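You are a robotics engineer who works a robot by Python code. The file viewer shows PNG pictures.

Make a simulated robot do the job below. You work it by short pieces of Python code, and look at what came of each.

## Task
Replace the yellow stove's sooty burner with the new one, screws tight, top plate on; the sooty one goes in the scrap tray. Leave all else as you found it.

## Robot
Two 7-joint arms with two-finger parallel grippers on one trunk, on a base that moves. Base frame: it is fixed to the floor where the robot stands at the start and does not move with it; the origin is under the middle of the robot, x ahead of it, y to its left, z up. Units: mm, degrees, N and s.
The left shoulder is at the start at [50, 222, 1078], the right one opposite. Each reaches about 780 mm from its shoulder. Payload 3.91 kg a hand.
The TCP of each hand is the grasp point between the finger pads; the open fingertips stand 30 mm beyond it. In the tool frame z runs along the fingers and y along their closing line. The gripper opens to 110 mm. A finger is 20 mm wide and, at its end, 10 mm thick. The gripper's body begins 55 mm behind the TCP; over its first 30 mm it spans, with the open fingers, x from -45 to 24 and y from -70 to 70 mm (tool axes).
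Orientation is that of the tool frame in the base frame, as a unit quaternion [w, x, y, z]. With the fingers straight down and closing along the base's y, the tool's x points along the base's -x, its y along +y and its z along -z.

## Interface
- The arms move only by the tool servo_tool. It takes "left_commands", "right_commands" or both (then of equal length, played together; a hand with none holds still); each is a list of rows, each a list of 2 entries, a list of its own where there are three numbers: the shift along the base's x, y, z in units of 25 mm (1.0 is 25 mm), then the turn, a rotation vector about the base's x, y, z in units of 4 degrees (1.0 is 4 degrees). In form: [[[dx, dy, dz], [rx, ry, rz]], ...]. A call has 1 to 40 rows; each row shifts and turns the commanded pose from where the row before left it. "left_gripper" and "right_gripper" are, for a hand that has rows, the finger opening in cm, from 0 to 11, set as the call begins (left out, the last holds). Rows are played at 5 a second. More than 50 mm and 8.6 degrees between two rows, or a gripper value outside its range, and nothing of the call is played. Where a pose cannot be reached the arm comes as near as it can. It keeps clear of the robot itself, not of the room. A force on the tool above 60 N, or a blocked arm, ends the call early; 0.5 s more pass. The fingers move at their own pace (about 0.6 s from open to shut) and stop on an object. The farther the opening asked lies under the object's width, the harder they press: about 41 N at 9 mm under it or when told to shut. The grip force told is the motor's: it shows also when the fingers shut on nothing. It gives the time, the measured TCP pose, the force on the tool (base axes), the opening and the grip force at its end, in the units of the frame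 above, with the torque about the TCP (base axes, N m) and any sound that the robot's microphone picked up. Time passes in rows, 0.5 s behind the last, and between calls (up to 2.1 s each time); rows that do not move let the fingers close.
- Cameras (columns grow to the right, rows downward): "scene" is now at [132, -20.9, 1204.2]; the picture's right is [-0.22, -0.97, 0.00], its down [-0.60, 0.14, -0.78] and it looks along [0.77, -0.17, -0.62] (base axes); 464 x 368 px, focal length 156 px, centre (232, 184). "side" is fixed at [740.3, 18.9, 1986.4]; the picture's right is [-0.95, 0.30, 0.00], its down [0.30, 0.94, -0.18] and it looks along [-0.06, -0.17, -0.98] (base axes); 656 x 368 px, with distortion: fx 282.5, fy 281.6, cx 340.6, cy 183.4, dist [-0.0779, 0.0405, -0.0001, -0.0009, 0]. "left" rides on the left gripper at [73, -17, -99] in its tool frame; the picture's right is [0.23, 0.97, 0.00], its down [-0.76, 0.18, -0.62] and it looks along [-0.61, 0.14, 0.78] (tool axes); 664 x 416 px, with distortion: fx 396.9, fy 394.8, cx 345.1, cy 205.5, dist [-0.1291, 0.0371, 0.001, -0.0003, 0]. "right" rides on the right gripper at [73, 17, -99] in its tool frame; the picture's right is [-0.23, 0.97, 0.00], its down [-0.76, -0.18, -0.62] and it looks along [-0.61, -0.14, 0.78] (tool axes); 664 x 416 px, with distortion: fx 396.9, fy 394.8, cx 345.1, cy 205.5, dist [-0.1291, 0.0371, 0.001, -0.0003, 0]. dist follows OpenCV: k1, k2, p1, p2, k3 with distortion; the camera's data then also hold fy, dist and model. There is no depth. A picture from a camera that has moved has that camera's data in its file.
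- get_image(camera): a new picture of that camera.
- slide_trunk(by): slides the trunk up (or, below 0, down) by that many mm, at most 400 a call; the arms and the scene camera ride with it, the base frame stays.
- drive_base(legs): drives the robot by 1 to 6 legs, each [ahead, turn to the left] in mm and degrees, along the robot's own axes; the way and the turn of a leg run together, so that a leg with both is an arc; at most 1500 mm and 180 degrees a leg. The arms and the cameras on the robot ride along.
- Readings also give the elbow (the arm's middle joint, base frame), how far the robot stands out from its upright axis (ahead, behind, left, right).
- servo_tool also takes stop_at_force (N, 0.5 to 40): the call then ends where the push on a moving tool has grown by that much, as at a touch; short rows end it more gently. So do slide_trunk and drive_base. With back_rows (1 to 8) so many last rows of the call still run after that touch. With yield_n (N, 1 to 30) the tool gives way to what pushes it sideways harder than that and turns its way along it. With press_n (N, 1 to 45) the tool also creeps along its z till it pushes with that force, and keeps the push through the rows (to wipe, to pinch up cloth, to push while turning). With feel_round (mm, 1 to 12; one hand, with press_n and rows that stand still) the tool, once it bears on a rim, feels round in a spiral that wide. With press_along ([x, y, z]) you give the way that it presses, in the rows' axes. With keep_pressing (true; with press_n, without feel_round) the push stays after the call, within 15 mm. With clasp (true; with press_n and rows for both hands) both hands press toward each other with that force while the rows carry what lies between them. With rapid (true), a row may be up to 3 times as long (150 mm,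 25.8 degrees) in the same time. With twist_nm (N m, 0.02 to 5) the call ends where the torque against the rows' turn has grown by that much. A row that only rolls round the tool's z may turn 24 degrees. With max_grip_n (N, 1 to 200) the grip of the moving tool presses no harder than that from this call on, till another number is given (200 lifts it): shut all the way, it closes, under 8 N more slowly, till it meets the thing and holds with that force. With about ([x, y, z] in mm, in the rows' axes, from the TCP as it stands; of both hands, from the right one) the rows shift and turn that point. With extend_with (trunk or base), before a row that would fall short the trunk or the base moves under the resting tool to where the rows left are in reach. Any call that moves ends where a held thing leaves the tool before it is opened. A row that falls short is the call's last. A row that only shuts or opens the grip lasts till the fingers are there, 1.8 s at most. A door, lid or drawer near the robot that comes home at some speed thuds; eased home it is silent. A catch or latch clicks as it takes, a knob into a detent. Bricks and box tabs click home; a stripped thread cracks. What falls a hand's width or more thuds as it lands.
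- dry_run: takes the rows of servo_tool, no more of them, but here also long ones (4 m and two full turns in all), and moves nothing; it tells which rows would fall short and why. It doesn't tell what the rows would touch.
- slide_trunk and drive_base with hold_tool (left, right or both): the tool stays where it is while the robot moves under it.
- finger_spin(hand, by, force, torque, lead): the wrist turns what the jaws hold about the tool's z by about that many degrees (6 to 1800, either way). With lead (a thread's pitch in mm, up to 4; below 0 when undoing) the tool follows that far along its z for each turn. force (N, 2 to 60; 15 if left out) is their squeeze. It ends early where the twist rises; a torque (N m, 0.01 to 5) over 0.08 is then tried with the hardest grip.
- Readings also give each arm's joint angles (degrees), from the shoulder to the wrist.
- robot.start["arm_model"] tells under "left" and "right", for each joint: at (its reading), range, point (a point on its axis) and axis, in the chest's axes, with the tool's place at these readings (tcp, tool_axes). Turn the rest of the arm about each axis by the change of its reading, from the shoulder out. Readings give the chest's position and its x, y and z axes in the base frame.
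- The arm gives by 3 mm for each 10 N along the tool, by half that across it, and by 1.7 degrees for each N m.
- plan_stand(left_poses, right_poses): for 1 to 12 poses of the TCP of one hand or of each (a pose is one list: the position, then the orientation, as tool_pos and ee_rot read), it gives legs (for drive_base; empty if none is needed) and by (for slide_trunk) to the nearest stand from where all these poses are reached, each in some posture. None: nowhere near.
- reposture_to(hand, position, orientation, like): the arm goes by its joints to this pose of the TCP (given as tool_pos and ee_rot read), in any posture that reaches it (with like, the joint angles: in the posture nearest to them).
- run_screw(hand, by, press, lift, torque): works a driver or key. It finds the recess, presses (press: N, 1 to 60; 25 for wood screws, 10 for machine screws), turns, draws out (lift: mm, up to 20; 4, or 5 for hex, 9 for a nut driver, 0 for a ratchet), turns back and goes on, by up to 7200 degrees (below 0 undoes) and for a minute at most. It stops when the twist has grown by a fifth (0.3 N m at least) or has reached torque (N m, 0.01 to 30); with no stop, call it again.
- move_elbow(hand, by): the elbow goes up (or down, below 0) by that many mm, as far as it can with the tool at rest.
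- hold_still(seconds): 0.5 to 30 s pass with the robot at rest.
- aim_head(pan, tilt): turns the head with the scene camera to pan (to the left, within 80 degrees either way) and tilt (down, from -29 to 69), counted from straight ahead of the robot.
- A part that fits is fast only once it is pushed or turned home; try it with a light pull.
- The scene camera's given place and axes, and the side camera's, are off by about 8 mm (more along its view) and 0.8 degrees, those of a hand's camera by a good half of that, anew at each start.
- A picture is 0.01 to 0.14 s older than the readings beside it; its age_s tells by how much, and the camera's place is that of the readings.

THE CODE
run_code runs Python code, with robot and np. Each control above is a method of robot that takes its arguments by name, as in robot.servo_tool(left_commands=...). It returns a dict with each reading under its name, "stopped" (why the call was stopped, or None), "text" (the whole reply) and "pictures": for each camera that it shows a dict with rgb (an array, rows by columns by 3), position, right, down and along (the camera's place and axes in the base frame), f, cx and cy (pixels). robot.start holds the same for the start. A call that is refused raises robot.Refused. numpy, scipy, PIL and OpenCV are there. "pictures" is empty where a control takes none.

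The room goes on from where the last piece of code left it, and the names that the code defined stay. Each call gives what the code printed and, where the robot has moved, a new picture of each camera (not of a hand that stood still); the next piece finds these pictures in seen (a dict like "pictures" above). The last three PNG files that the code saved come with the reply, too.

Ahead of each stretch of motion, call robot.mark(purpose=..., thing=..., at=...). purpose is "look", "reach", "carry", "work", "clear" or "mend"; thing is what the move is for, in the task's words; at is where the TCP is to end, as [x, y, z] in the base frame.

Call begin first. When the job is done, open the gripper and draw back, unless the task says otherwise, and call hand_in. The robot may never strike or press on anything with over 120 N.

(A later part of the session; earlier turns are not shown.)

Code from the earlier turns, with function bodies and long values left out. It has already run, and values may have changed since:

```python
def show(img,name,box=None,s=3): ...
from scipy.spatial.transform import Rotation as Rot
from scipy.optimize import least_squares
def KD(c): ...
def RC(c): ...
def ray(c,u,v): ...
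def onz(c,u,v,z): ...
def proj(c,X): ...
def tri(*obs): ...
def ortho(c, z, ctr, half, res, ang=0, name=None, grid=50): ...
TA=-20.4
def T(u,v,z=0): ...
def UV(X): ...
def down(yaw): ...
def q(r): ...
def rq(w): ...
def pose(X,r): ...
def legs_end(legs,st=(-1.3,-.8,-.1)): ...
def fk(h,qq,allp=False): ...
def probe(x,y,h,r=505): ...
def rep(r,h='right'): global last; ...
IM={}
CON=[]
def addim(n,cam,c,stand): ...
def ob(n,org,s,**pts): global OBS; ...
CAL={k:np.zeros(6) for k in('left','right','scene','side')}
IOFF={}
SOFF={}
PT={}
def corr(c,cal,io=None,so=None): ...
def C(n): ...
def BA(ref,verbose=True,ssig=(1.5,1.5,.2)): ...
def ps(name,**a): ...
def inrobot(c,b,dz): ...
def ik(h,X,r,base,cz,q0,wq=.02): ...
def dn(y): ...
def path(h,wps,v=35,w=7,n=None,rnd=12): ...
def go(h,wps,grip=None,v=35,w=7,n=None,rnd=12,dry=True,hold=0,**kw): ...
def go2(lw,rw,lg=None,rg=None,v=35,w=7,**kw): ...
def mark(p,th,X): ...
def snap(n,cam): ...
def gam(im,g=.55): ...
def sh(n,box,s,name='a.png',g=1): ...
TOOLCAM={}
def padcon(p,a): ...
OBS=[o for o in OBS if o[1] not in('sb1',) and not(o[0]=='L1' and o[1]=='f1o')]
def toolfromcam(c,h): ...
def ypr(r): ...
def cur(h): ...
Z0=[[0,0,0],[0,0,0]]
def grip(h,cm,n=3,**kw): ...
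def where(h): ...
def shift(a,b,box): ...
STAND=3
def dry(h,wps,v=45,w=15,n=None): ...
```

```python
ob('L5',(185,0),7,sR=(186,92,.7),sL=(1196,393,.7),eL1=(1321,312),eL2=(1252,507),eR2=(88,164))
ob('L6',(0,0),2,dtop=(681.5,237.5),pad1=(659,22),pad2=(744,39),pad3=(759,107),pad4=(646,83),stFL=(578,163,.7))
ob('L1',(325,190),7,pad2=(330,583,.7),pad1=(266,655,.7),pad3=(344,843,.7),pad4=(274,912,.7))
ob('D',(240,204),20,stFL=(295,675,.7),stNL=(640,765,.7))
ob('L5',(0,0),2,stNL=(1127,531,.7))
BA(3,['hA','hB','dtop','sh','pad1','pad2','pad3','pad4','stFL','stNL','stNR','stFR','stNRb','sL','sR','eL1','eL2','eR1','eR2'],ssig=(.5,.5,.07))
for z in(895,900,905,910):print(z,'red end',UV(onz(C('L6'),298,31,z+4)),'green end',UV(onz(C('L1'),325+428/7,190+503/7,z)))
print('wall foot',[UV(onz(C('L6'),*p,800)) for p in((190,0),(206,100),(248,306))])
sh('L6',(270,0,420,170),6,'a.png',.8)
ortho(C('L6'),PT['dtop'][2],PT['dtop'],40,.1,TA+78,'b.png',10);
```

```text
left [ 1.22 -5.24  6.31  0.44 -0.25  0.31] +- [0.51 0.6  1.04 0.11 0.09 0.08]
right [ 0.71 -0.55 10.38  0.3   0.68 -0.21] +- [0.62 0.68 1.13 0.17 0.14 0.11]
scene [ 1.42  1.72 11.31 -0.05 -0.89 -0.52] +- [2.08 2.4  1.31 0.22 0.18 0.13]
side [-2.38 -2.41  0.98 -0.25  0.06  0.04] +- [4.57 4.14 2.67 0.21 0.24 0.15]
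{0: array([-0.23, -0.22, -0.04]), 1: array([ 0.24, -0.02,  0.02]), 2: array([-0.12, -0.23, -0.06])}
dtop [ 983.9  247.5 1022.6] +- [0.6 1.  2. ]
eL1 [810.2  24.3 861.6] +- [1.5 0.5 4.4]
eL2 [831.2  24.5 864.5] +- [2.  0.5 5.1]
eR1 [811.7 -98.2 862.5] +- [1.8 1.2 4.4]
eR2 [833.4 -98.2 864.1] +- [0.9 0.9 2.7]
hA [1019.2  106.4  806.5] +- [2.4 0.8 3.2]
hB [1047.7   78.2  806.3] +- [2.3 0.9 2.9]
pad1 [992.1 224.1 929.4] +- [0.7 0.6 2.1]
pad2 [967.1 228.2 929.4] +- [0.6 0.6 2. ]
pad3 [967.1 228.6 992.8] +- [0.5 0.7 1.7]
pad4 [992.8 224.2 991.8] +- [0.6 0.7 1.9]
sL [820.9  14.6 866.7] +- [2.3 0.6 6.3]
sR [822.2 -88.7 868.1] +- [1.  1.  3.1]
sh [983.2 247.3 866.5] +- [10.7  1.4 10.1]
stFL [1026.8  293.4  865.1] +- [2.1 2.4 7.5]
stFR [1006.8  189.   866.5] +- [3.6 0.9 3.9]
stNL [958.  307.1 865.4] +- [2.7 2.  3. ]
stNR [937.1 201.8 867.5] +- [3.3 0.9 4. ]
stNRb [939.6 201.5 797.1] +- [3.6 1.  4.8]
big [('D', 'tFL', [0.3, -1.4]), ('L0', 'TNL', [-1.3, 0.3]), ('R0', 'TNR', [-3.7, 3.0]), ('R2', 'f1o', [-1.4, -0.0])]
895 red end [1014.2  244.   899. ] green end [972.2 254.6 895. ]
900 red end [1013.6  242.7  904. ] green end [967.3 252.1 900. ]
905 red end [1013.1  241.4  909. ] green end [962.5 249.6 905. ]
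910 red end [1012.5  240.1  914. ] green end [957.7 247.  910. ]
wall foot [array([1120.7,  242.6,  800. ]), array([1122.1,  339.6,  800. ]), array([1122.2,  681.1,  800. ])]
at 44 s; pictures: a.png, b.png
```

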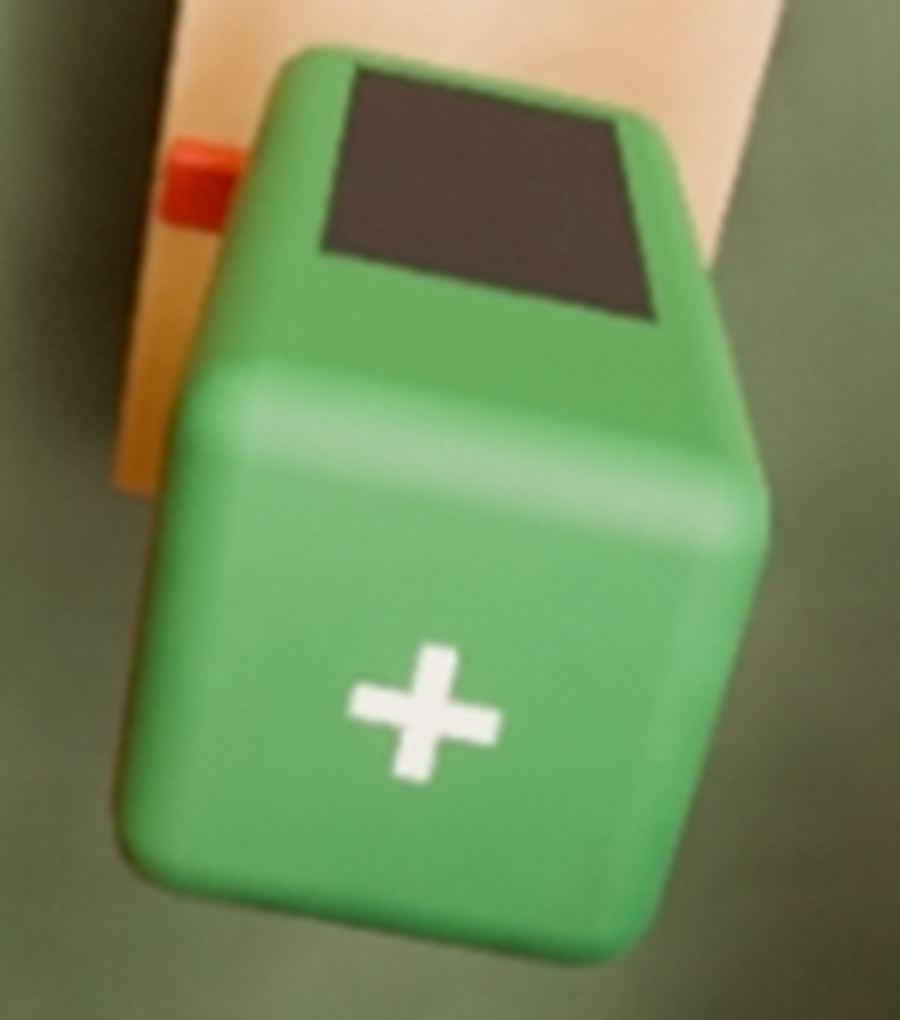

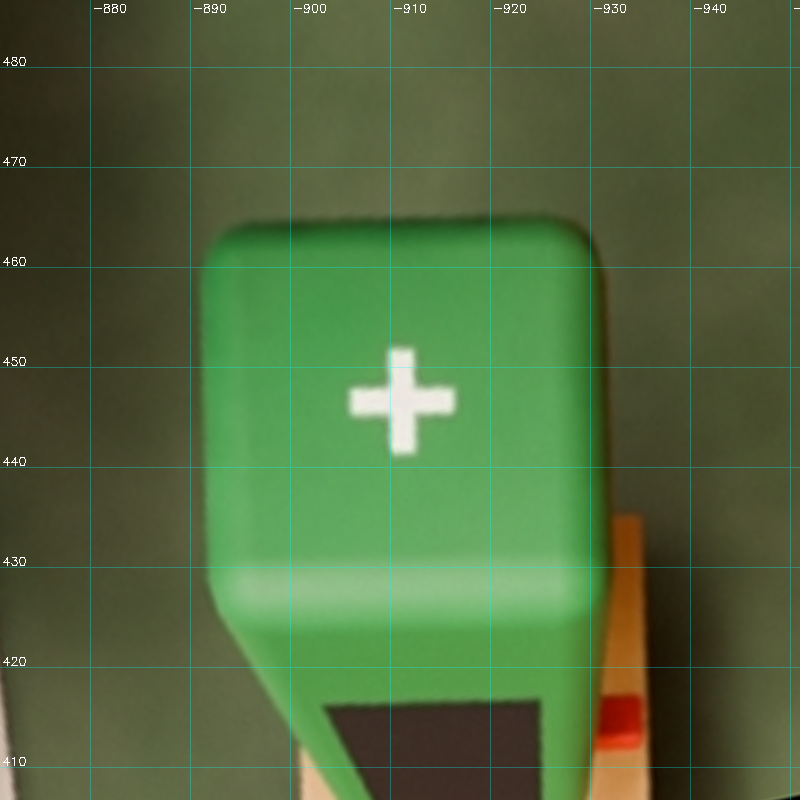

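```python
OBS=[o for o in OBS if not(o[0]=='R0' and o[1]=='TNR')]
go('left',[(T(983.7,247.0,983),dn(79.3))],grip=6,v=25)
X,r=where('left');snap('L7','left')
c=C('L7');print(proj(c,[PT[k] for k in('pad1','pad2','pad3','pad4')]))
sh('L7',(200,40,500,340),3.5,'a.png',.8)
```

```text
t 46.2 stop: None | uvz [983.6 248.7 985.1] F [1.3, 0.5, -0.3] M [0.03, -0.03, 0.03] w 60.3 g 0.0
  yaw,tv,tu [79.5 -0.1  0.1] J [85.1, 113.0, -92.2, 57.5, -84.9, 85.3, -89.3] elbow [ 697.5  283.  1198.2] base [253.2  43.7] -66.9 chest z 1187.4
  > left joints allow a turn about the tool's z of: [80.0, -260.0]
  > stops so far: 1
  at [982.75 247.46 983.37] [79.4  -0.05  0.05]
[[318.8  68. ]
 [384.6  81.8]
 [404.8 178.4]
 [302.  156.8]]
at 46 s; pictures: scene, left, side, a.png
```

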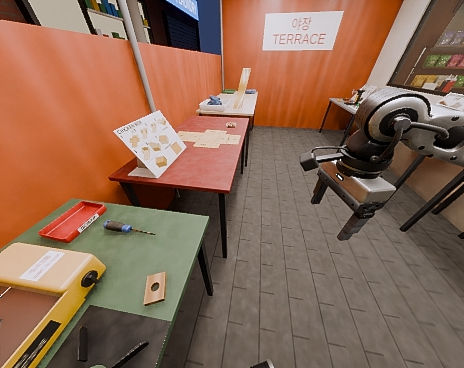

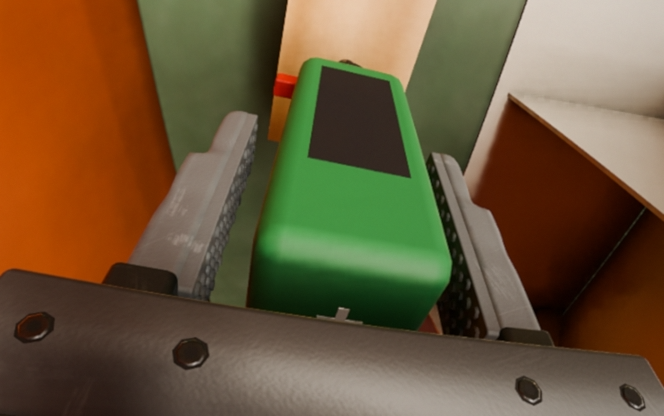

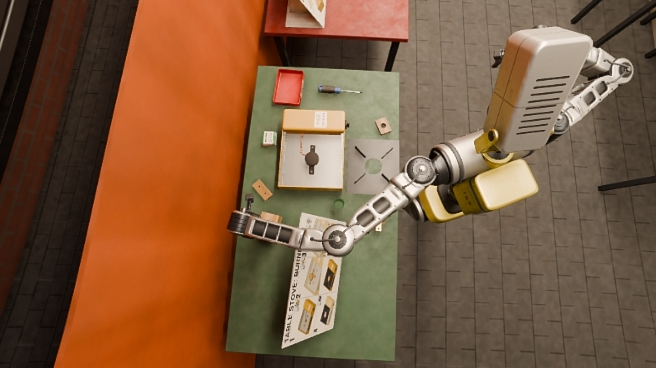

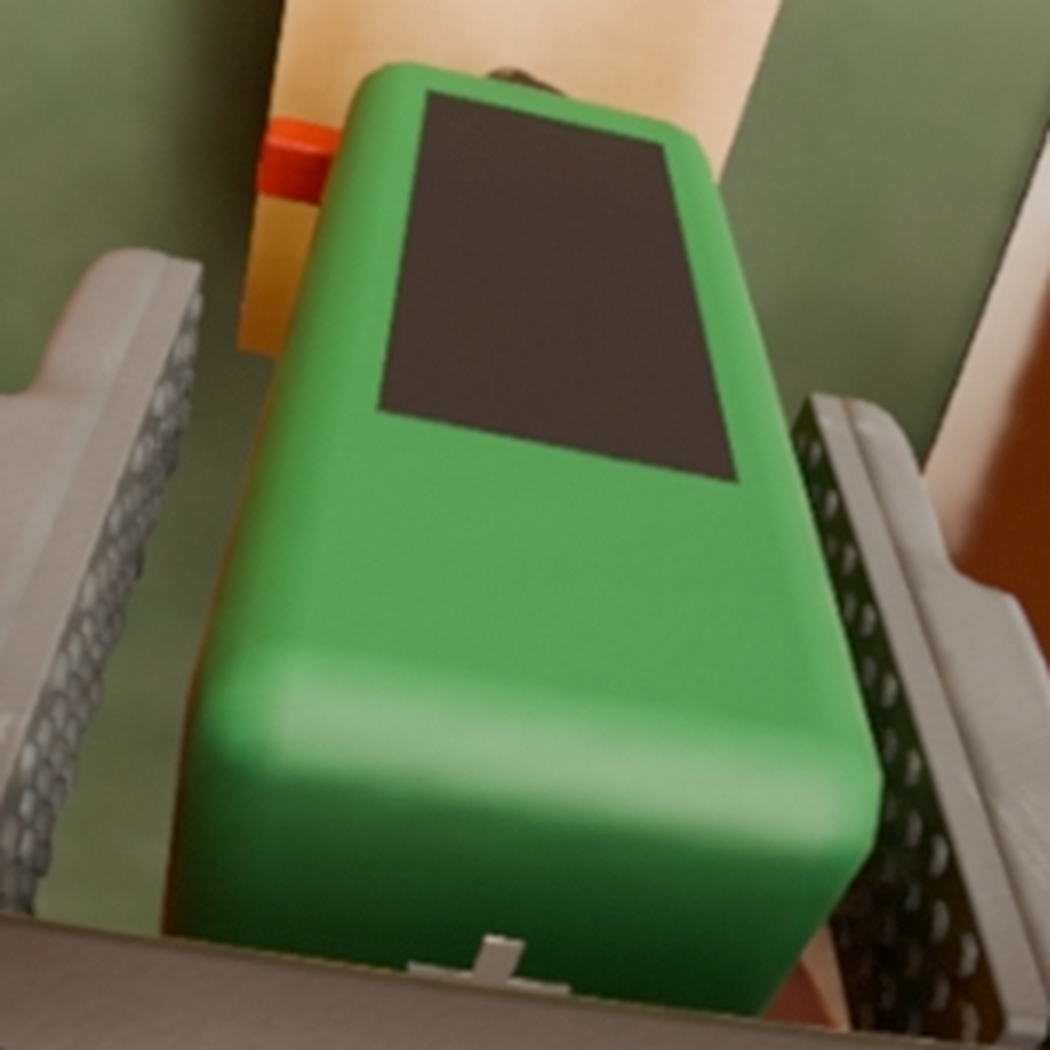

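```python
ob('L7',(200,40),3.5,pad1=(428,91),pad2=(664,145),pad3=(739,484),pad4=(378,409),dtop=(492,982,.7),stFL=(238,350,.7))
BA(3,['dtop','sh','pad1','pad2','pad3','pad4','stFL','sL','sR'],ssig=(.5,.5,.07))
def intool(p,X,r): return r.inv().apply(np.array(p)-X)
for k in('dtop','pad1','pad2','pad3','pad4'):print(k,intool(PT[k],X,r))
print(IOFF['L7'],IOFF['L6'])
cl=corr(TOOLCAM['left'],CAL['left'])
print(onz(cl,200+203/3.5,40+262/3.5,30),onz(cl,200+811/3.5,40+393/3.5,30))
```

```text
left [ 0.95 -5.17  6.2   0.44 -0.3   0.3 ] +- [0.49 0.59 0.99 0.09 0.09 0.08]
right [ 0.59 -0.61 10.36  0.32  0.63 -0.23] +- [0.61 0.68 1.09 0.17 0.14 0.11]
scene [ 1.49  1.45 11.34 -0.05 -0.88 -0.51] +- [2.08 2.41 1.3  0.22 0.18 0.13]
side [-2.02 -2.37  1.94 -0.26  0.07  0.05] +- [4.53 3.95 2.66 0.2  0.23 0.15]
{0: array([-0.18, -0.22, -0.04]), 1: array([ 0.2 , -0.05,  0.01]), 2: array([-0.13, -0.24, -0.06])}
dtop [ 983.1  247.2 1022.8] +- [0.5 0.7 1.1]
pad1 [991.6 223.6 929.5] +- [0.6 0.6 1.9]
pad2 [966.3 227.6 930.8] +- [0.5 0.6 1.7]
pad3 [966.5 228.1 993.7] +- [0.5 0.6 1.3]
pad4 [992.1 223.7 992.9] +- [0.6 0.6 1.3]
sL [821.   14.6 866.7] +- [2.3 0.6 6.3]
sR [822.2 -88.7 868.2] +- [1.  1.  3.1]
sh [983.6 247.4 866.4] +- [10.6  1.4 10.1]
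stFL [1025.8  292.6  866.5] +- [1.4 1.6 3.8]
big [('D', 'tFL', [0.3, -1.4]), ('L0', 'TNL', [-1.4, 0.2]), ('R2', 'f1o', [-1.4, -0.0])]
dtop [  0.1  -0.4 -39.4]
pad1 [ 21.9 -13.   53.9]
pad2 [22.6 12.6 52.5]
pad3 [ 22.   12.4 -10.4]
pad4 [ 21.6 -13.6  -9.5]
[ 0.6 -0.  -0.   0.   0.  -0. ] [-0.6 -0.  -0.  -0.  -0.1 -0. ]
[  9.4 -30.7  30. ] [ 9.3 31.1 30. ]
at 46 s; pictures: none, as the robot has not moved
```

```python
grip('left',0,3);DRG=where('left');snap('L8','left')
mark('carry','the electric screwdriver',T(821,15,1045))
go('left',[(DRG[0]+[0,0,85],DRG[1])],v=15)
where('left');snap('L9','left')
sh('L8',(250,0,450,200),5,'a.png',.8);sh('L9',(250,0,450,200),5,'b.png',.8)
```

```text
t 47.2 stop: None | uvz [983.4 248.4 985.4] F [0.3, -0.1, 0.0] M [0.0, -0.01, 0.01] w 41.7 g 40.4
  yaw,tv,tu [79.5  0.   0.2] J [85.0, 112.9, -92.1, 57.5, -84.9, 85.5, -89.3] elbow [ 697.5  283.  1198.2] base [253.2  43.7] -66.9 chest z 1187.4
  > left joints allow a turn about the tool's z of: [80.0, -260.0]
  > stops so far: 1
  at [983.59 245.9  984.91] [79.34  0.1   0.23]
t 49.2 stop: None | uvz [ 982.3  247.7 1069.4] F [0.2, 0.5, -3.5] M [-0.02, 0.0, -0.04] w 41.7 g 41.2
  yaw,tv,tu [79.5  0.1  0.2] J [80.5, 112.0, -71.8, 55.2, -92.6, 99.9, -90.1] elbow [ 700.9  277.5 1210.8] base [253.2  43.7] -66.9 chest z 1190.7
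  > left joints allow a turn about the tool's z of: [80.0, -260.0]
  > stops so far: 1
  at [ 984.52  246.44 1068.47] [79.39  0.16  0.12]
at 49 s; pictures: scene, left, side, a.png, b.png
```

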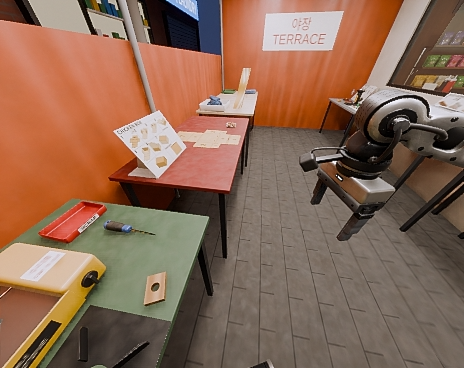

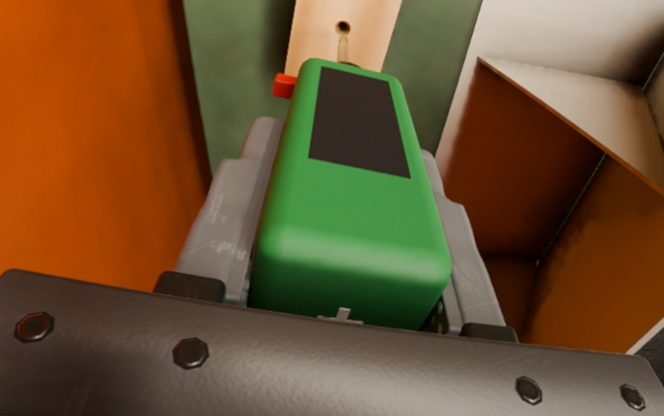

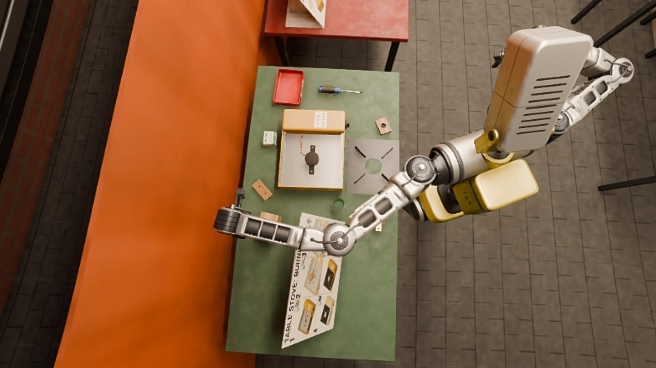

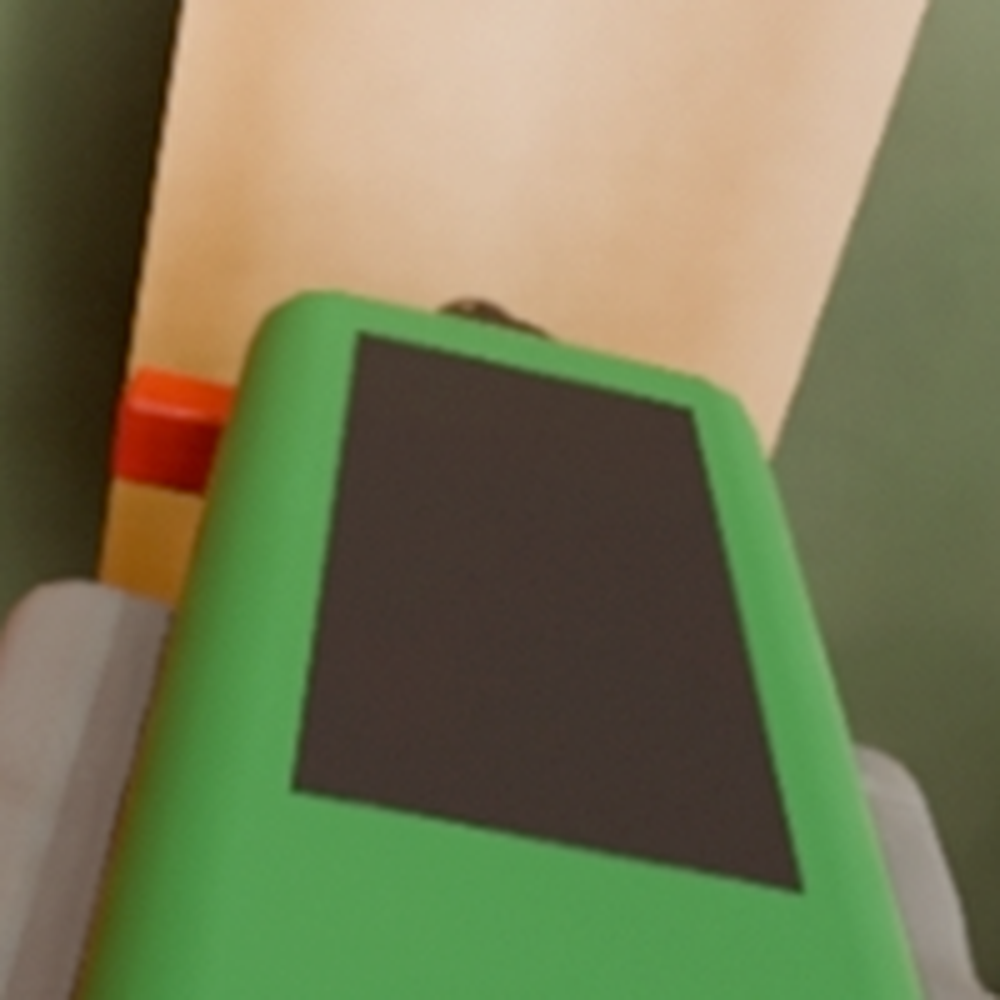

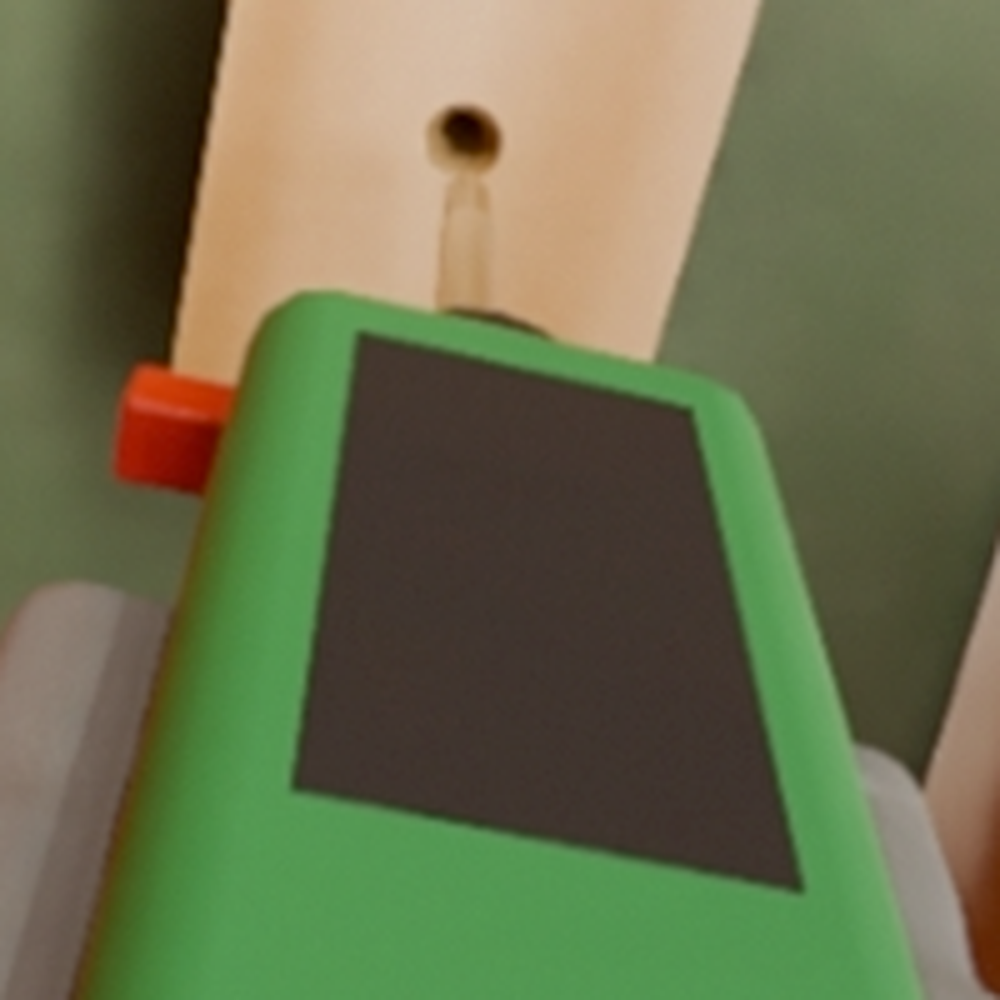

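```python
import inspect
def BA(ref,verbose=True,ssig=(.6,.6,.08)):
    names=sorted({o[1] for o in OBS});names=[k for k in names if sum(o[1]==k for o in OBS)>1]
    O=[o for o in OBS if o[1] in names];ims=sorted({o[0] for o in O});cams=list(CAL)
    st=sorted({IM[n]['stand'] for n in ims}-{ref,None})
    x0=np.concatenate([CAL[k] for k in cams]+[IOFF.get(n,np.zeros(6)) for n in ims]+[np.zeros(3) for s in st]+[PT[k] if k in PT else tri(*[(C(o[0]),o[2],o[3]) for o in O if o[1]==k])[0] for k in names])
    by={n:[o for o in O if o[0]==n] for n in ims}
    mu={n:(np.r_[.35*(IM[n]['tp']-toolfromcam(IM[n]['c'],IM[n]['cam'])[0]),0,0,0] if 'tp' in IM[n] else np.zeros(6)) for n in ims}
    def un(x):
        i=0;a={};b={};s={};p={}
        for k in cams:a[k]=x[i:i+6];i+=6
        for k in ims:b[k]=x[i:i+6];i+=6
        for k in st:s[k]=x[i:i+3];i+=3
        for k in names:p[k]=x[i:i+3];i+=3
        return a,b,s,p
    cache={}
    def f(x,det=False):
        a,b,s,p=un(x);r=[];dd=[]
        for n in ims:
            pp=np.array([p[o[1]] for o in by[n]]);so=s.get(IM[n]['stand'])
            key=(n,a[IM[n]['cam']].tobytes(),b[n].tobytes(),None if so is None else so.tobytes(),pp.tobytes())
            if key not in cache:
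                c=corr(IM[n]['c'],a[IM[n]['cam']],b[n],so)
                cache[key]=np.atleast_2d(proj(c,pp))-np.array([o[2:4] for o in by[n]])
            e=cache[key]
            r.append((e/np.array([o[4] for o in by[n]])[:,None]).ravel())
            if det:dd+=[(n,o[1],ee) for o,ee in zip(by[n],e)]
        if det:return dd
        for k in cams:r.append(a[k]/(np.array([4,4,7,.45,.45,.45]) if k in('left','right') else np.array([6,6,10,.7,.7,.7])))
        for k in ims:r.append((b[k]-mu[k])/np.array([.65,.65,.65,.1,.1,.1]))
        for k in st:r.append(s[k]/np.array(ssig))
        for g in CON:r.append(np.atleast_1d(g(p,a)))
        return np.concatenate(r)
    o=least_squares(f,x0,loss='soft_l1',f_scale=2,x_scale='jac')
    a,b,s,p=un(o.x);CAL.update(a);IOFF.update(b);SOFF.clear();SOFF.update(s);PT.update(p)
    sd=un(np.sqrt(np.diag(np.linalg.inv(o.jac.T@o.jac))))
    if verbose:
        with np.printoptions(precision=2):
            for k in cams[:2]:print(k,CAL[k],'+-',sd[0][k])
        for k in names:
            if verbose is True or k in verbose:print(k,UV(PT[k]),'+-',sd[3][k])
        print('big',[(n,k,e.round(1).tolist()) for n,k,e in f(o.x,True) if np.linalg.norm(e)>1.2])
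def snap(n,cam):
    r=robot.get_image(camera=cam);addim(n,cam,r['pictures'][cam],STAND if cam!='side' else None)
    if cam in('left','right'):IM[n]['tp']=np.array(last[cam+'_tool_pos'])
    return IM[n]['c']['rgb']
ob('L9',(250,0),5,sh=(464,140))
BA(3,['sh','sL','sR','hA','hB','dtop'])
cl=corr(TOOLCAM['left'],CAL['left'])
for z in(165,170,175,180,185):print(onz(cl,343.4,34.2,z))
print('bar',[onz(cl,250+118/5,88,z) for z in(75,80,85)])
sh('L9',(320,10,370,70),16,'a.png',1.5)
```

```text
left [ 1.04 -5.37  6.71  0.45 -0.26  0.29] +- [0.53 0.6  1.17 0.12 0.11 0.1 ]
right [ 0.46 -0.64 10.55  0.29  0.58 -0.26] +- [0.65 0.74 1.28 0.21 0.16 0.14]
dtop [ 983.1  247.1 1022.3] +- [0.7 0.8 1.4]
hA [1018.4  106.   807.5] +- [2.5 0.8 3.3]
hB [1046.5   77.9  807.7] +- [2.4 1.  3.1]
sL [821.3  14.8 865.8] +- [2.4 0.7 6.5]
sR [822.8 -88.8 866.3] +- [1.2 1.1 3.4]
sh [983.8 246.8 866. ] +- [1.1 0.8 2.2]
big [('D', 'tFL', [0.3, -1.4])]
[  6.3  -1.  165. ]
[  5.   -0.7 170. ]
[  3.7  -0.4 175. ]
[  2.4  -0.1 180. ]
[  1.1   0.2 185. ]
bar [array([  0.3, -30.7,  75. ]), array([ -1.9, -31.1,  80. ]), array([ -4.1, -31.6,  85. ])]
at 49 s; pictures: a.png
```

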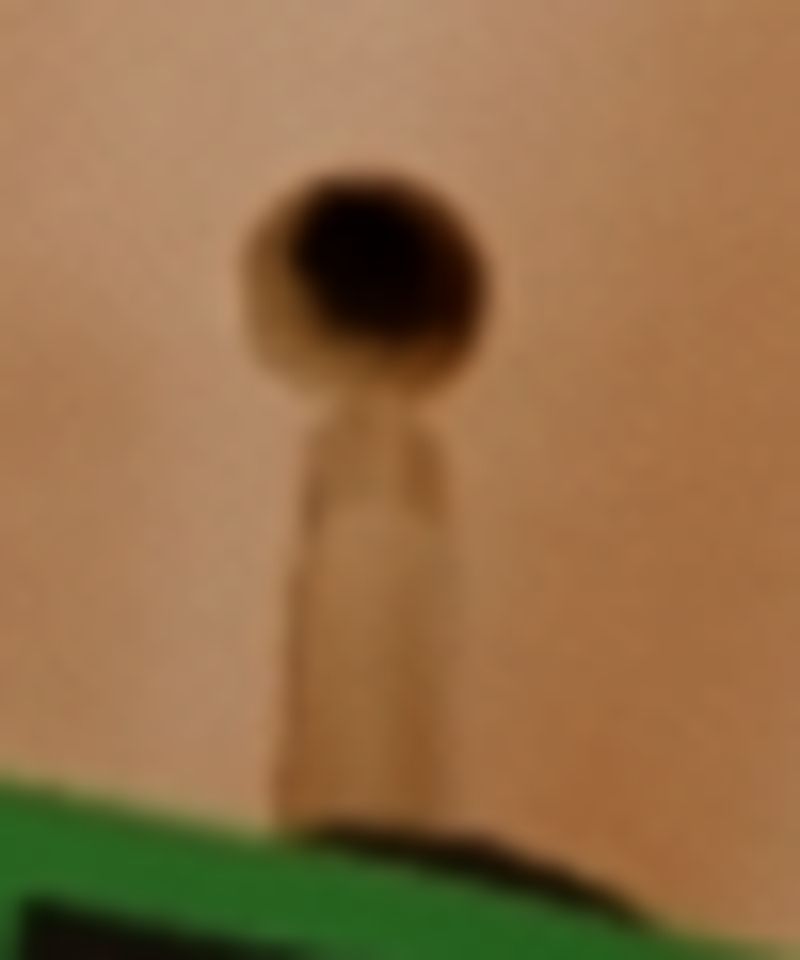

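```python
def plane(n,p1,p2):
    o,a=ray(C(n),*p1);_,b=ray(C(n),*p2);N=np.cross(a,b);return N,N@o
N,dd=plane('S1',(0,13),(400,29))
for p in((140,0),(53,368)):
    o,a=ray(C('D'),*p);print('wall top',UV(o+a*(dd-N@o)/(N@a)))
EST={}
def meas(h):
    X,r=toolfromcam(robot.get_image(camera=h)['pictures'][h],h)
    return .65*X+.35*np.array(last[h+'_tool_pos']),Rot.concatenate([r,rq(last[h+'_ee_rot'])]).mean()
def cur(h): return EST[h][:2] if h in EST else meas(h)
def upd(h,pred=None,pv=None):
    X,r=meas(h);mv=.36
    if pred is None or np.linalg.norm(X-pred[0])>3:EST[h]=(X,r,mv)
    else:
        k=pv/(pv+mv);EST[h]=(pred[0]+k*(X-pred[0]),Rot.from_rotvec(k*(r*pred[1].inv()).as_rotvec())*pred[1],pv*(1-k))
    with np.printoptions(precision=2):print('  meas',UV(X),ypr(r),'est',UV(EST[h][0]),ypr(EST[h][1]),*(['tip',UV(EST[h][0]+EST[h][1].apply(TIP))] if h=='left' else []))
def go(h,wps,grip=None,v=35,w=7,n=None,rnd=12,dry=True,hold=0,**kw):
    rows=path(h,wps,v,w,n,rnd)+[Z0]*hold;a={h+'_commands':rows}
    rl=[cur(h)[1]]+[x[1] for x in wps if x[1] is not None];dist=np.linalg.norm(np.array(wps[-1][0])-cur(h)[0])
    if dry:
        t=robot.dry_run(**a)['text']
        if 'every row' not in t: raise RuntimeError(t)
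    if grip is not None:a[h+'_gripper']=grip
    r=robot.servo_tool(**a,**kw);rep(r,h)
    if r['stopped'] or 'press_n' in kw or 'yield_n' in kw:upd(h)
    else:upd(h,(np.array(wps[-1][0],float),rl[-1]),(EST[h][2] if h in EST else .36)+(.25 if dist>50 else .03))
    return r
def rep(r,h='right'):
    global last
    last=r;b=r['robot x, y, heading']
    print('t',r['time_s'],h,'F',UV(r[h+'_ft_force']),'M',r[h+'_torque'],'w',r[h+'_gripper_width'],'g',r[h+'_grip_force'],'J',np.round(r[h+'_joint angles']),'elb',UV(r[h+'_elbow']).round(),'base',UV(b[:2])[:2],round(b[2]-TA,1),'cz',r['chest position'][2])
    known=('time_s','left_','right_','trunk travel','robot x','stands out','chest ','head pan','left joints allow','right joints allow','stops so far')
    for l in r['text'].split('\n'):
        if not l.startswith(known): print('  >',l)
TIP=np.array([.5,0,183.])
def tipat(X,r): return (np.array(X,float)-r.apply(TIP),r)
upd('left')
go('left',[(T(945,110,1080),dn(79)),tipat(T(821.3,14.8,888),dn(79))],rnd=25)
snap('L10','left');sh('L10',(270,0,420,100),9,'a.png',1)
```

```text
wall top [1205.8 -268.  1416.8]
wall top [1205.9  537.6 1422.2]
  meas [ 983.73  246.89 1068.8 ] [79.43  0.13  0.18] est [ 983.73  246.89 1068.8 ] [79.43  0.13  0.18] tip [983.21 246.96 885.8 ]
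t 51.8 left F [-0.3 -0.4 -3.5] M [0.0, -0.02, 0.01] w 41.7 g 40.9 J [ 82. 110. -70. 112. -83. 101. -31.] elb [ 707.  274. 1206.] base [253.2  43.7] -66.9 cz 1189.4
  meas [ 822.99   14.21 1071.3 ] [78.96  0.02  0.31] est [ 822.4    14.61 1071.19] [78.97  0.01  0.2 ] tip [822.26  14.75 888.19]
at 52 s; pictures: scene, left, side, a.png
```

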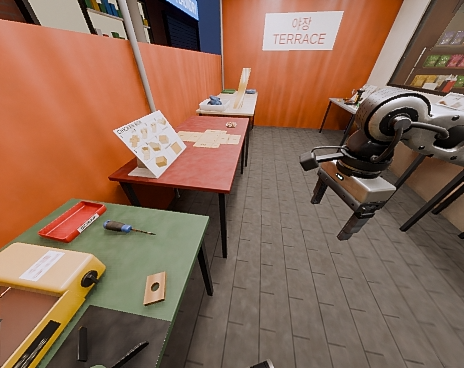

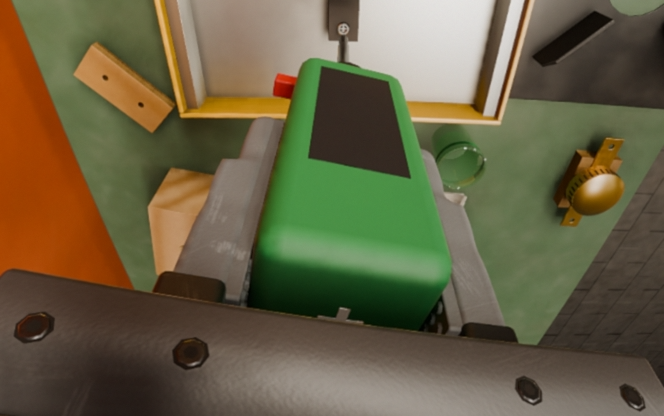

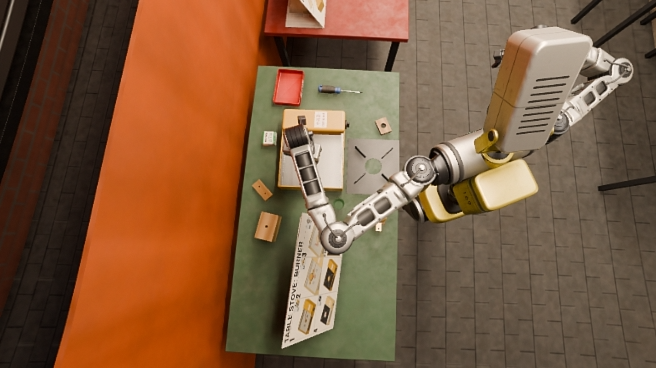

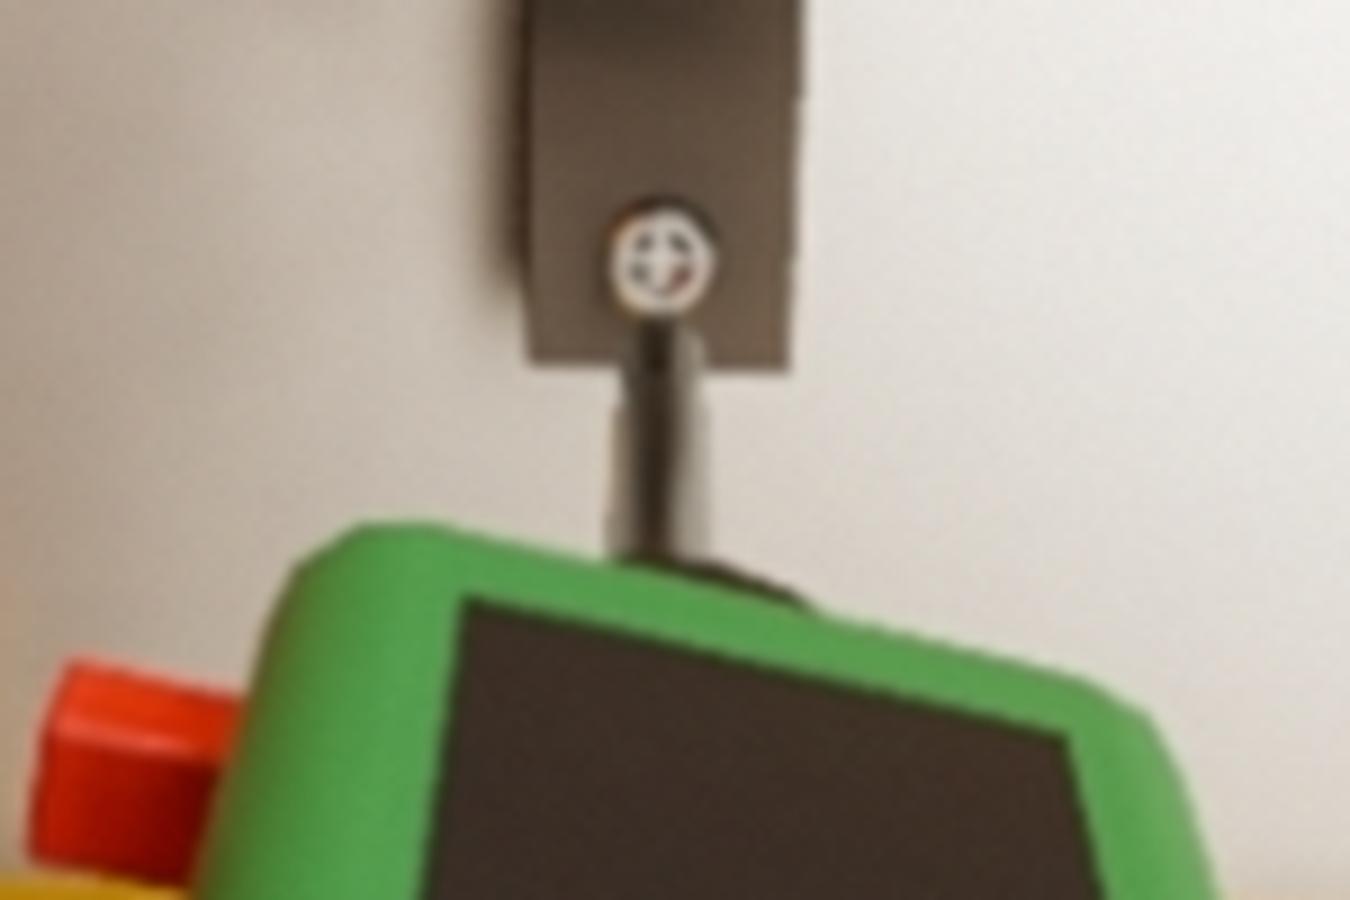

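```python
def blob(n,u,v,r=5,dark=True):
    g=IM[n]['c']['rgb'].astype(float).mean(2)
    for _ in range(3):
        x0,y0=int(round(u-r)),int(round(v-r));w=g[y0:y0+2*r,x0:x0+2*r];bg=np.median(np.r_[w[0],w[-1],w[:,0],w[:,-1]])
        a=(bg-w) if dark else (w-bg);a=np.clip(a-.25*a.max(),0,None);yy,xx=np.mgrid[y0:y0+2*r,x0:x0+2*r]+.5
        u,v=(a*xx).sum()/a.sum(),(a*yy).sum()/a.sum()
    return round(float(u),2),round(float(v),2)
ob('L10',(270,0),9,sL=(661,263),eL2=(529,364),eL1=(790,374))
for n,a,b in(('L10',(141,104),(105,77.5)),('L5',(371.5,226.7),(341,238)),('L3',(584.5,116.5),(571.5,141.5)),('L1',(287.7,219.7),(267.3,227.7))):
    A,B=blob(n,*a),blob(n,*b);print(n,A,B);ob(n,(0,0),1,hA=A+(.3,),hB=B+(.3,))
sh('L10',(60,30,210,140),8,'a.png',1);sh('L10',(470,100,640,240),7,'b.png',.8);sh('L0',(225,100,355,195),9,'c.png',.8)
```

```text
L10 (140.94, 104.71) (105.38, 77.71)
L5 (371.68, 226.61) (341.16, 237.83)
L3 (584.83, 116.95) (571.96, 141.64)
L1 (287.85, 219.81) (267.43, 227.62)
at 52 s; pictures: a.png, b.png, c.png
```

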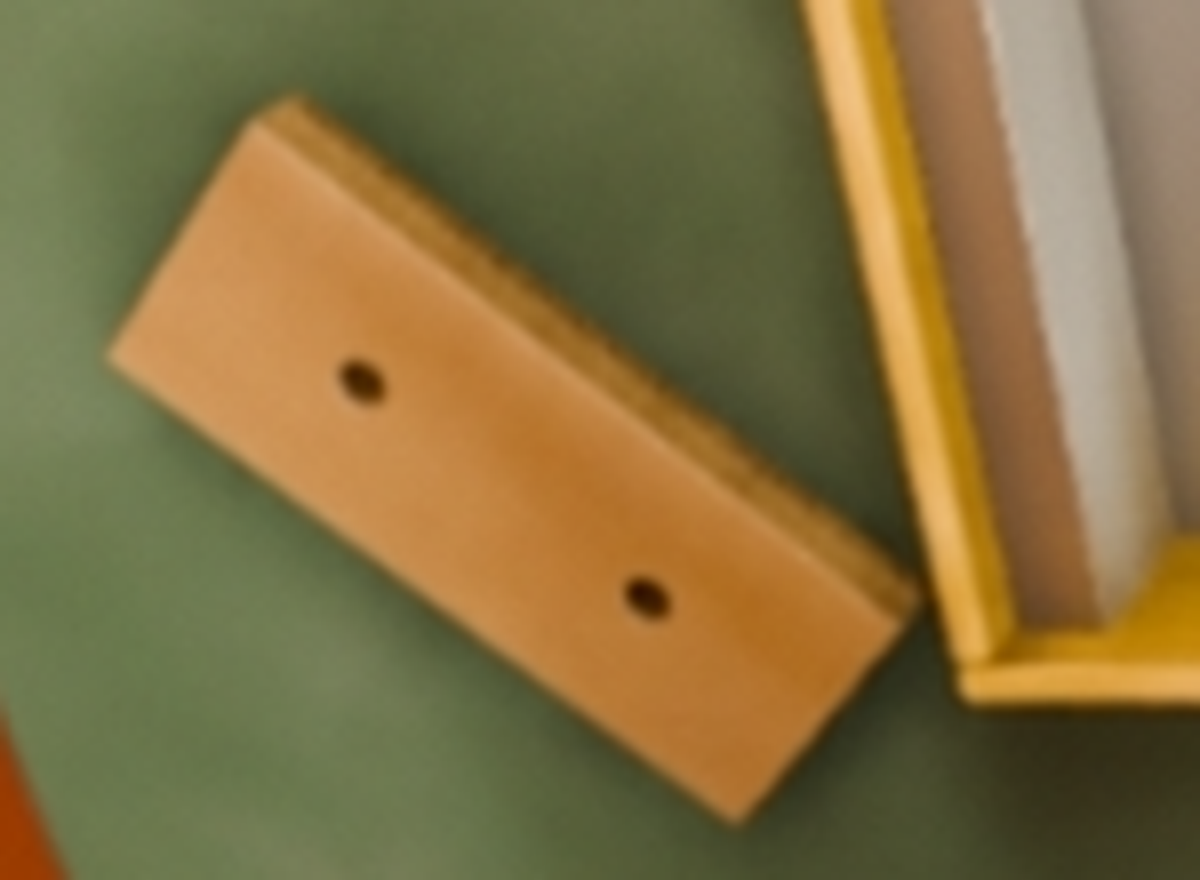

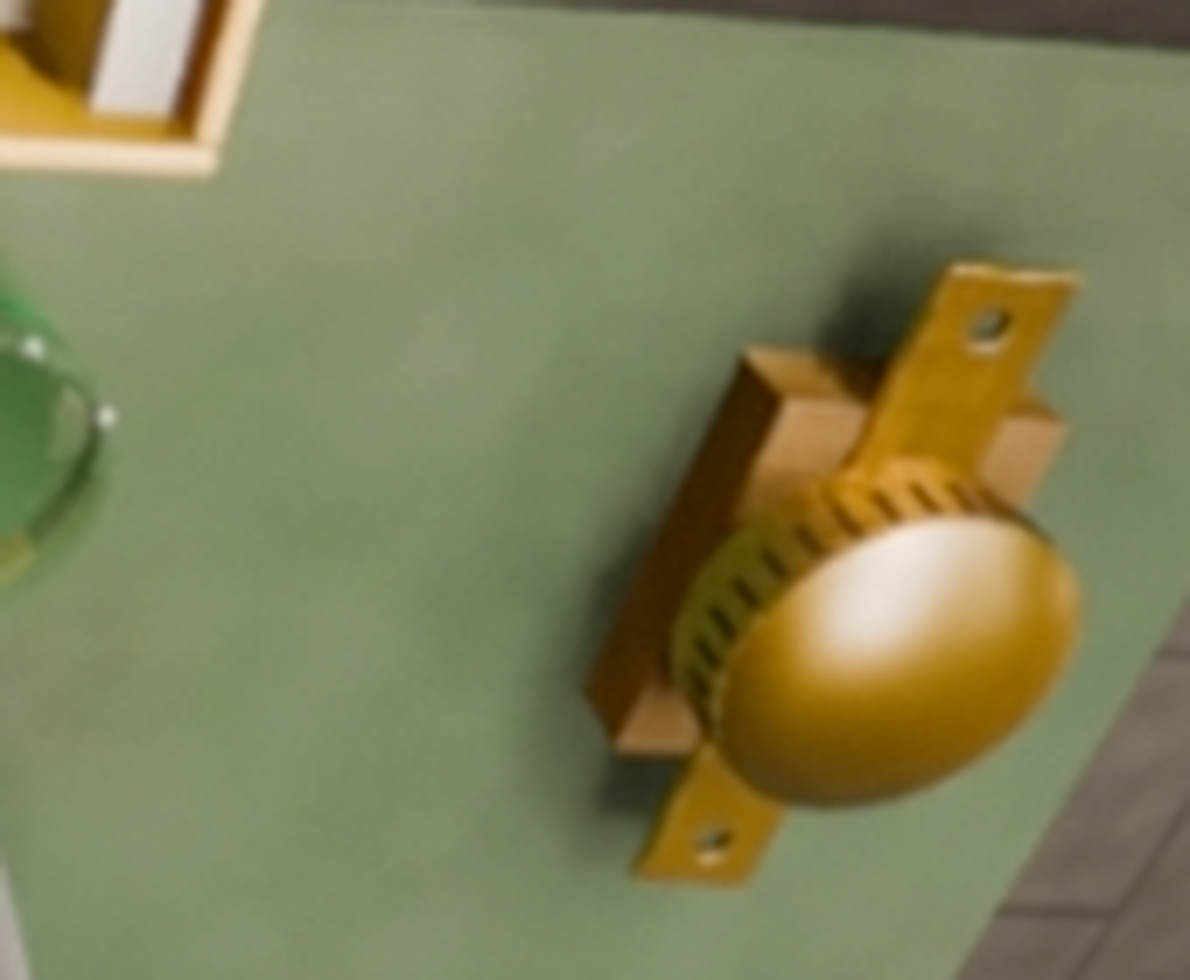

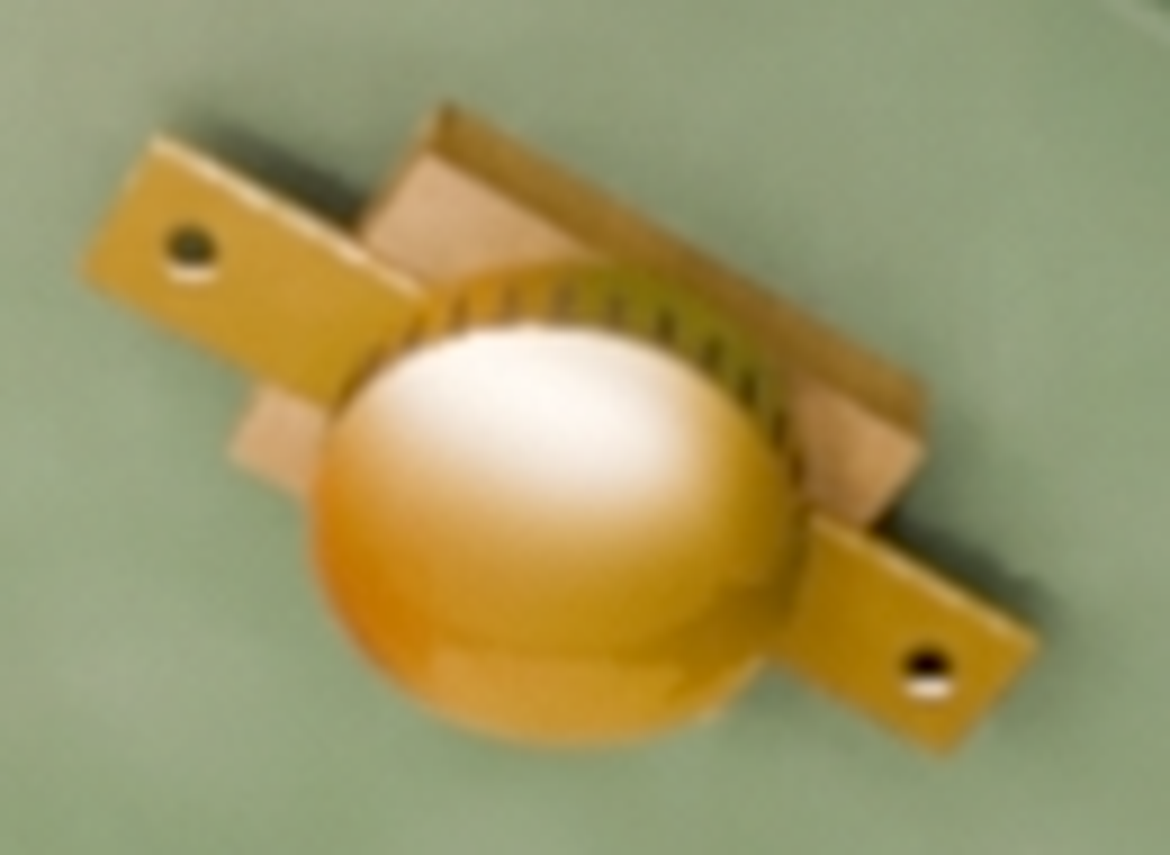

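```python
ob('L10',(60,30),8,sb2=(252,120,.7),rFL=(960,702,1))
ob('L10',(470,100),7,nR=(990,328),nL=(712,844),rNL=(214,177,1))
ob('L0',(225,100),9,nR=(191,253),nL=(928,672))
CON.append(lambda p,a:np.array([p['sL'][2]-p['sR'][2],p['hA'][2]-p['hB'][2],p['nL'][2]-p['nR'][2]]+[p['eL1'][2]-p[k][2] for k in('eL2','eR1','eR2')]+[p['lNL'][2]-p[k][2] for k in('lNR','lFL','lFR')])/.2)
BA(3,['sh','sL','sR','hA','hB','dtop','eL1','eL2','eR1','eR2','nL','nR','pad1','pad2','pad3','pad4','cbr','cb'])
cl=corr(TOOLCAM['left'],CAL['left'])
for z in(180,183,186):print(onz(cl,343.4,36,z))
print('screw in tool',onz(cl,270+661/9,263/9,cur('left')[0][2]-PT['sL'][2]))
print(IOFF['L10'])
```

```text
left [ 1.28 -5.37  6.52  0.45 -0.22  0.28] +- [0.47 0.58 1.1  0.1  0.09 0.09]
right [ 0.34 -0.51 10.14  0.26  0.55 -0.3 ] +- [0.63 0.72 1.23 0.2  0.15 0.13]
cb [863.  196.7 799.2] +- [1.4 0.9 2.5]
cbr [671.9 211.6 800.2] +- [0.9 0.7 2. ]
dtop [ 983.   247.  1022.6] +- [0.7 0.8 1.3]
eL1 [810.8  25.  860.9] +- [0.6 0.5 1.6]
eL2 [832.6  25.4 860.9] +- [0.7 0.5 1.6]
eR1 [812.2 -98.2 860.9] +- [0.8 0.7 1.6]
eR2 [834.8 -98.3 860.9] +- [0.7 0.7 1.6]
hA [1017.7  106.2  808.7] +- [1.4 0.7 2.1]
hB [1046.    78.2  808.7] +- [1.4 0.7 2.1]
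nL [536.6 231.6 816.4] +- [0.9 0.9 1.6]
nR [534.3 127.1 816.4] +- [0.8 0.8 1.6]
pad1 [991.5 223.4 929.8] +- [0.8 0.7 2. ]
pad2 [966.3 227.5 931.1] +- [0.7 0.7 1.8]
pad3 [966.5 227.9 993.7] +- [0.7 0.7 1.4]
pad4 [992.  223.5 993. ] +- [0.7 0.7 1.5]
sL [821.9  15.4 864.8] +- [0.7 0.6 1.8]
sR [823.5 -88.8 864.8] +- [0.8 0.8 1.8]
sh [983.7 246.7 866.5] +- [1.  0.8 2. ]
big [('D', 'tFL', [0.3, -1.4]), ('L10', 'rFL', [0.6, -1.0])]
[  1.4   0.3 180. ]
[  0.6   0.5 183. ]
[ -0.2   0.6 186. ]
screw in tool [ -0.9   0.8 206.4]
[-0.1  0.1 -0.1 -0.1 -0.  -0. ]
at 52 s; pictures: none, as the robot has not moved
```

```python
TIP=np.array([.6,.4,183.])
def tip(): X,r=cur('left');return X+r.apply(TIP)
tg=T(821.9,15.7,872)
mark('work','the left screw',tipat(tg,dn(79))[0])
go('left',[tipat(tg,dn(79))],v=12)
snap('L11','left');sh('L11',(300,0,390,70),12,'a.png',1)
r=robot.run_screw(hand='left',by=-7200,press=15);rep(r,'left');upd('left')
snap('L12','left');sh('L12',(300,0,390,70),12,'b.png',1)
```

```text
t 52.7 left F [ 0.3 -0.2 -2.9] M [0.03, 0.0, 0.04] w 41.7 g 40.8 J [ 81. 112. -72. 113. -83.  97. -32.] elb [ 703.  278. 1210.] base [253.2  43.7] -66.9 cz 1189.4
  meas [ 822.02   15.89 1054.78] [78.82  0.04 -0.15] est [ 822.24   16.08 1054.91] [78.93  0.02 -0.06] tip [821.69  15.37 871.91]
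Traceback (most recent call last):
  File "code37", line 8, in <module>
    r=robot.run_screw(hand='left',by=-7200,press=15);rep(r,'left');upd('left')
Refused: null is not a number from 0 to 20
at 53 s; pictures: scene, left, side, a.png
```

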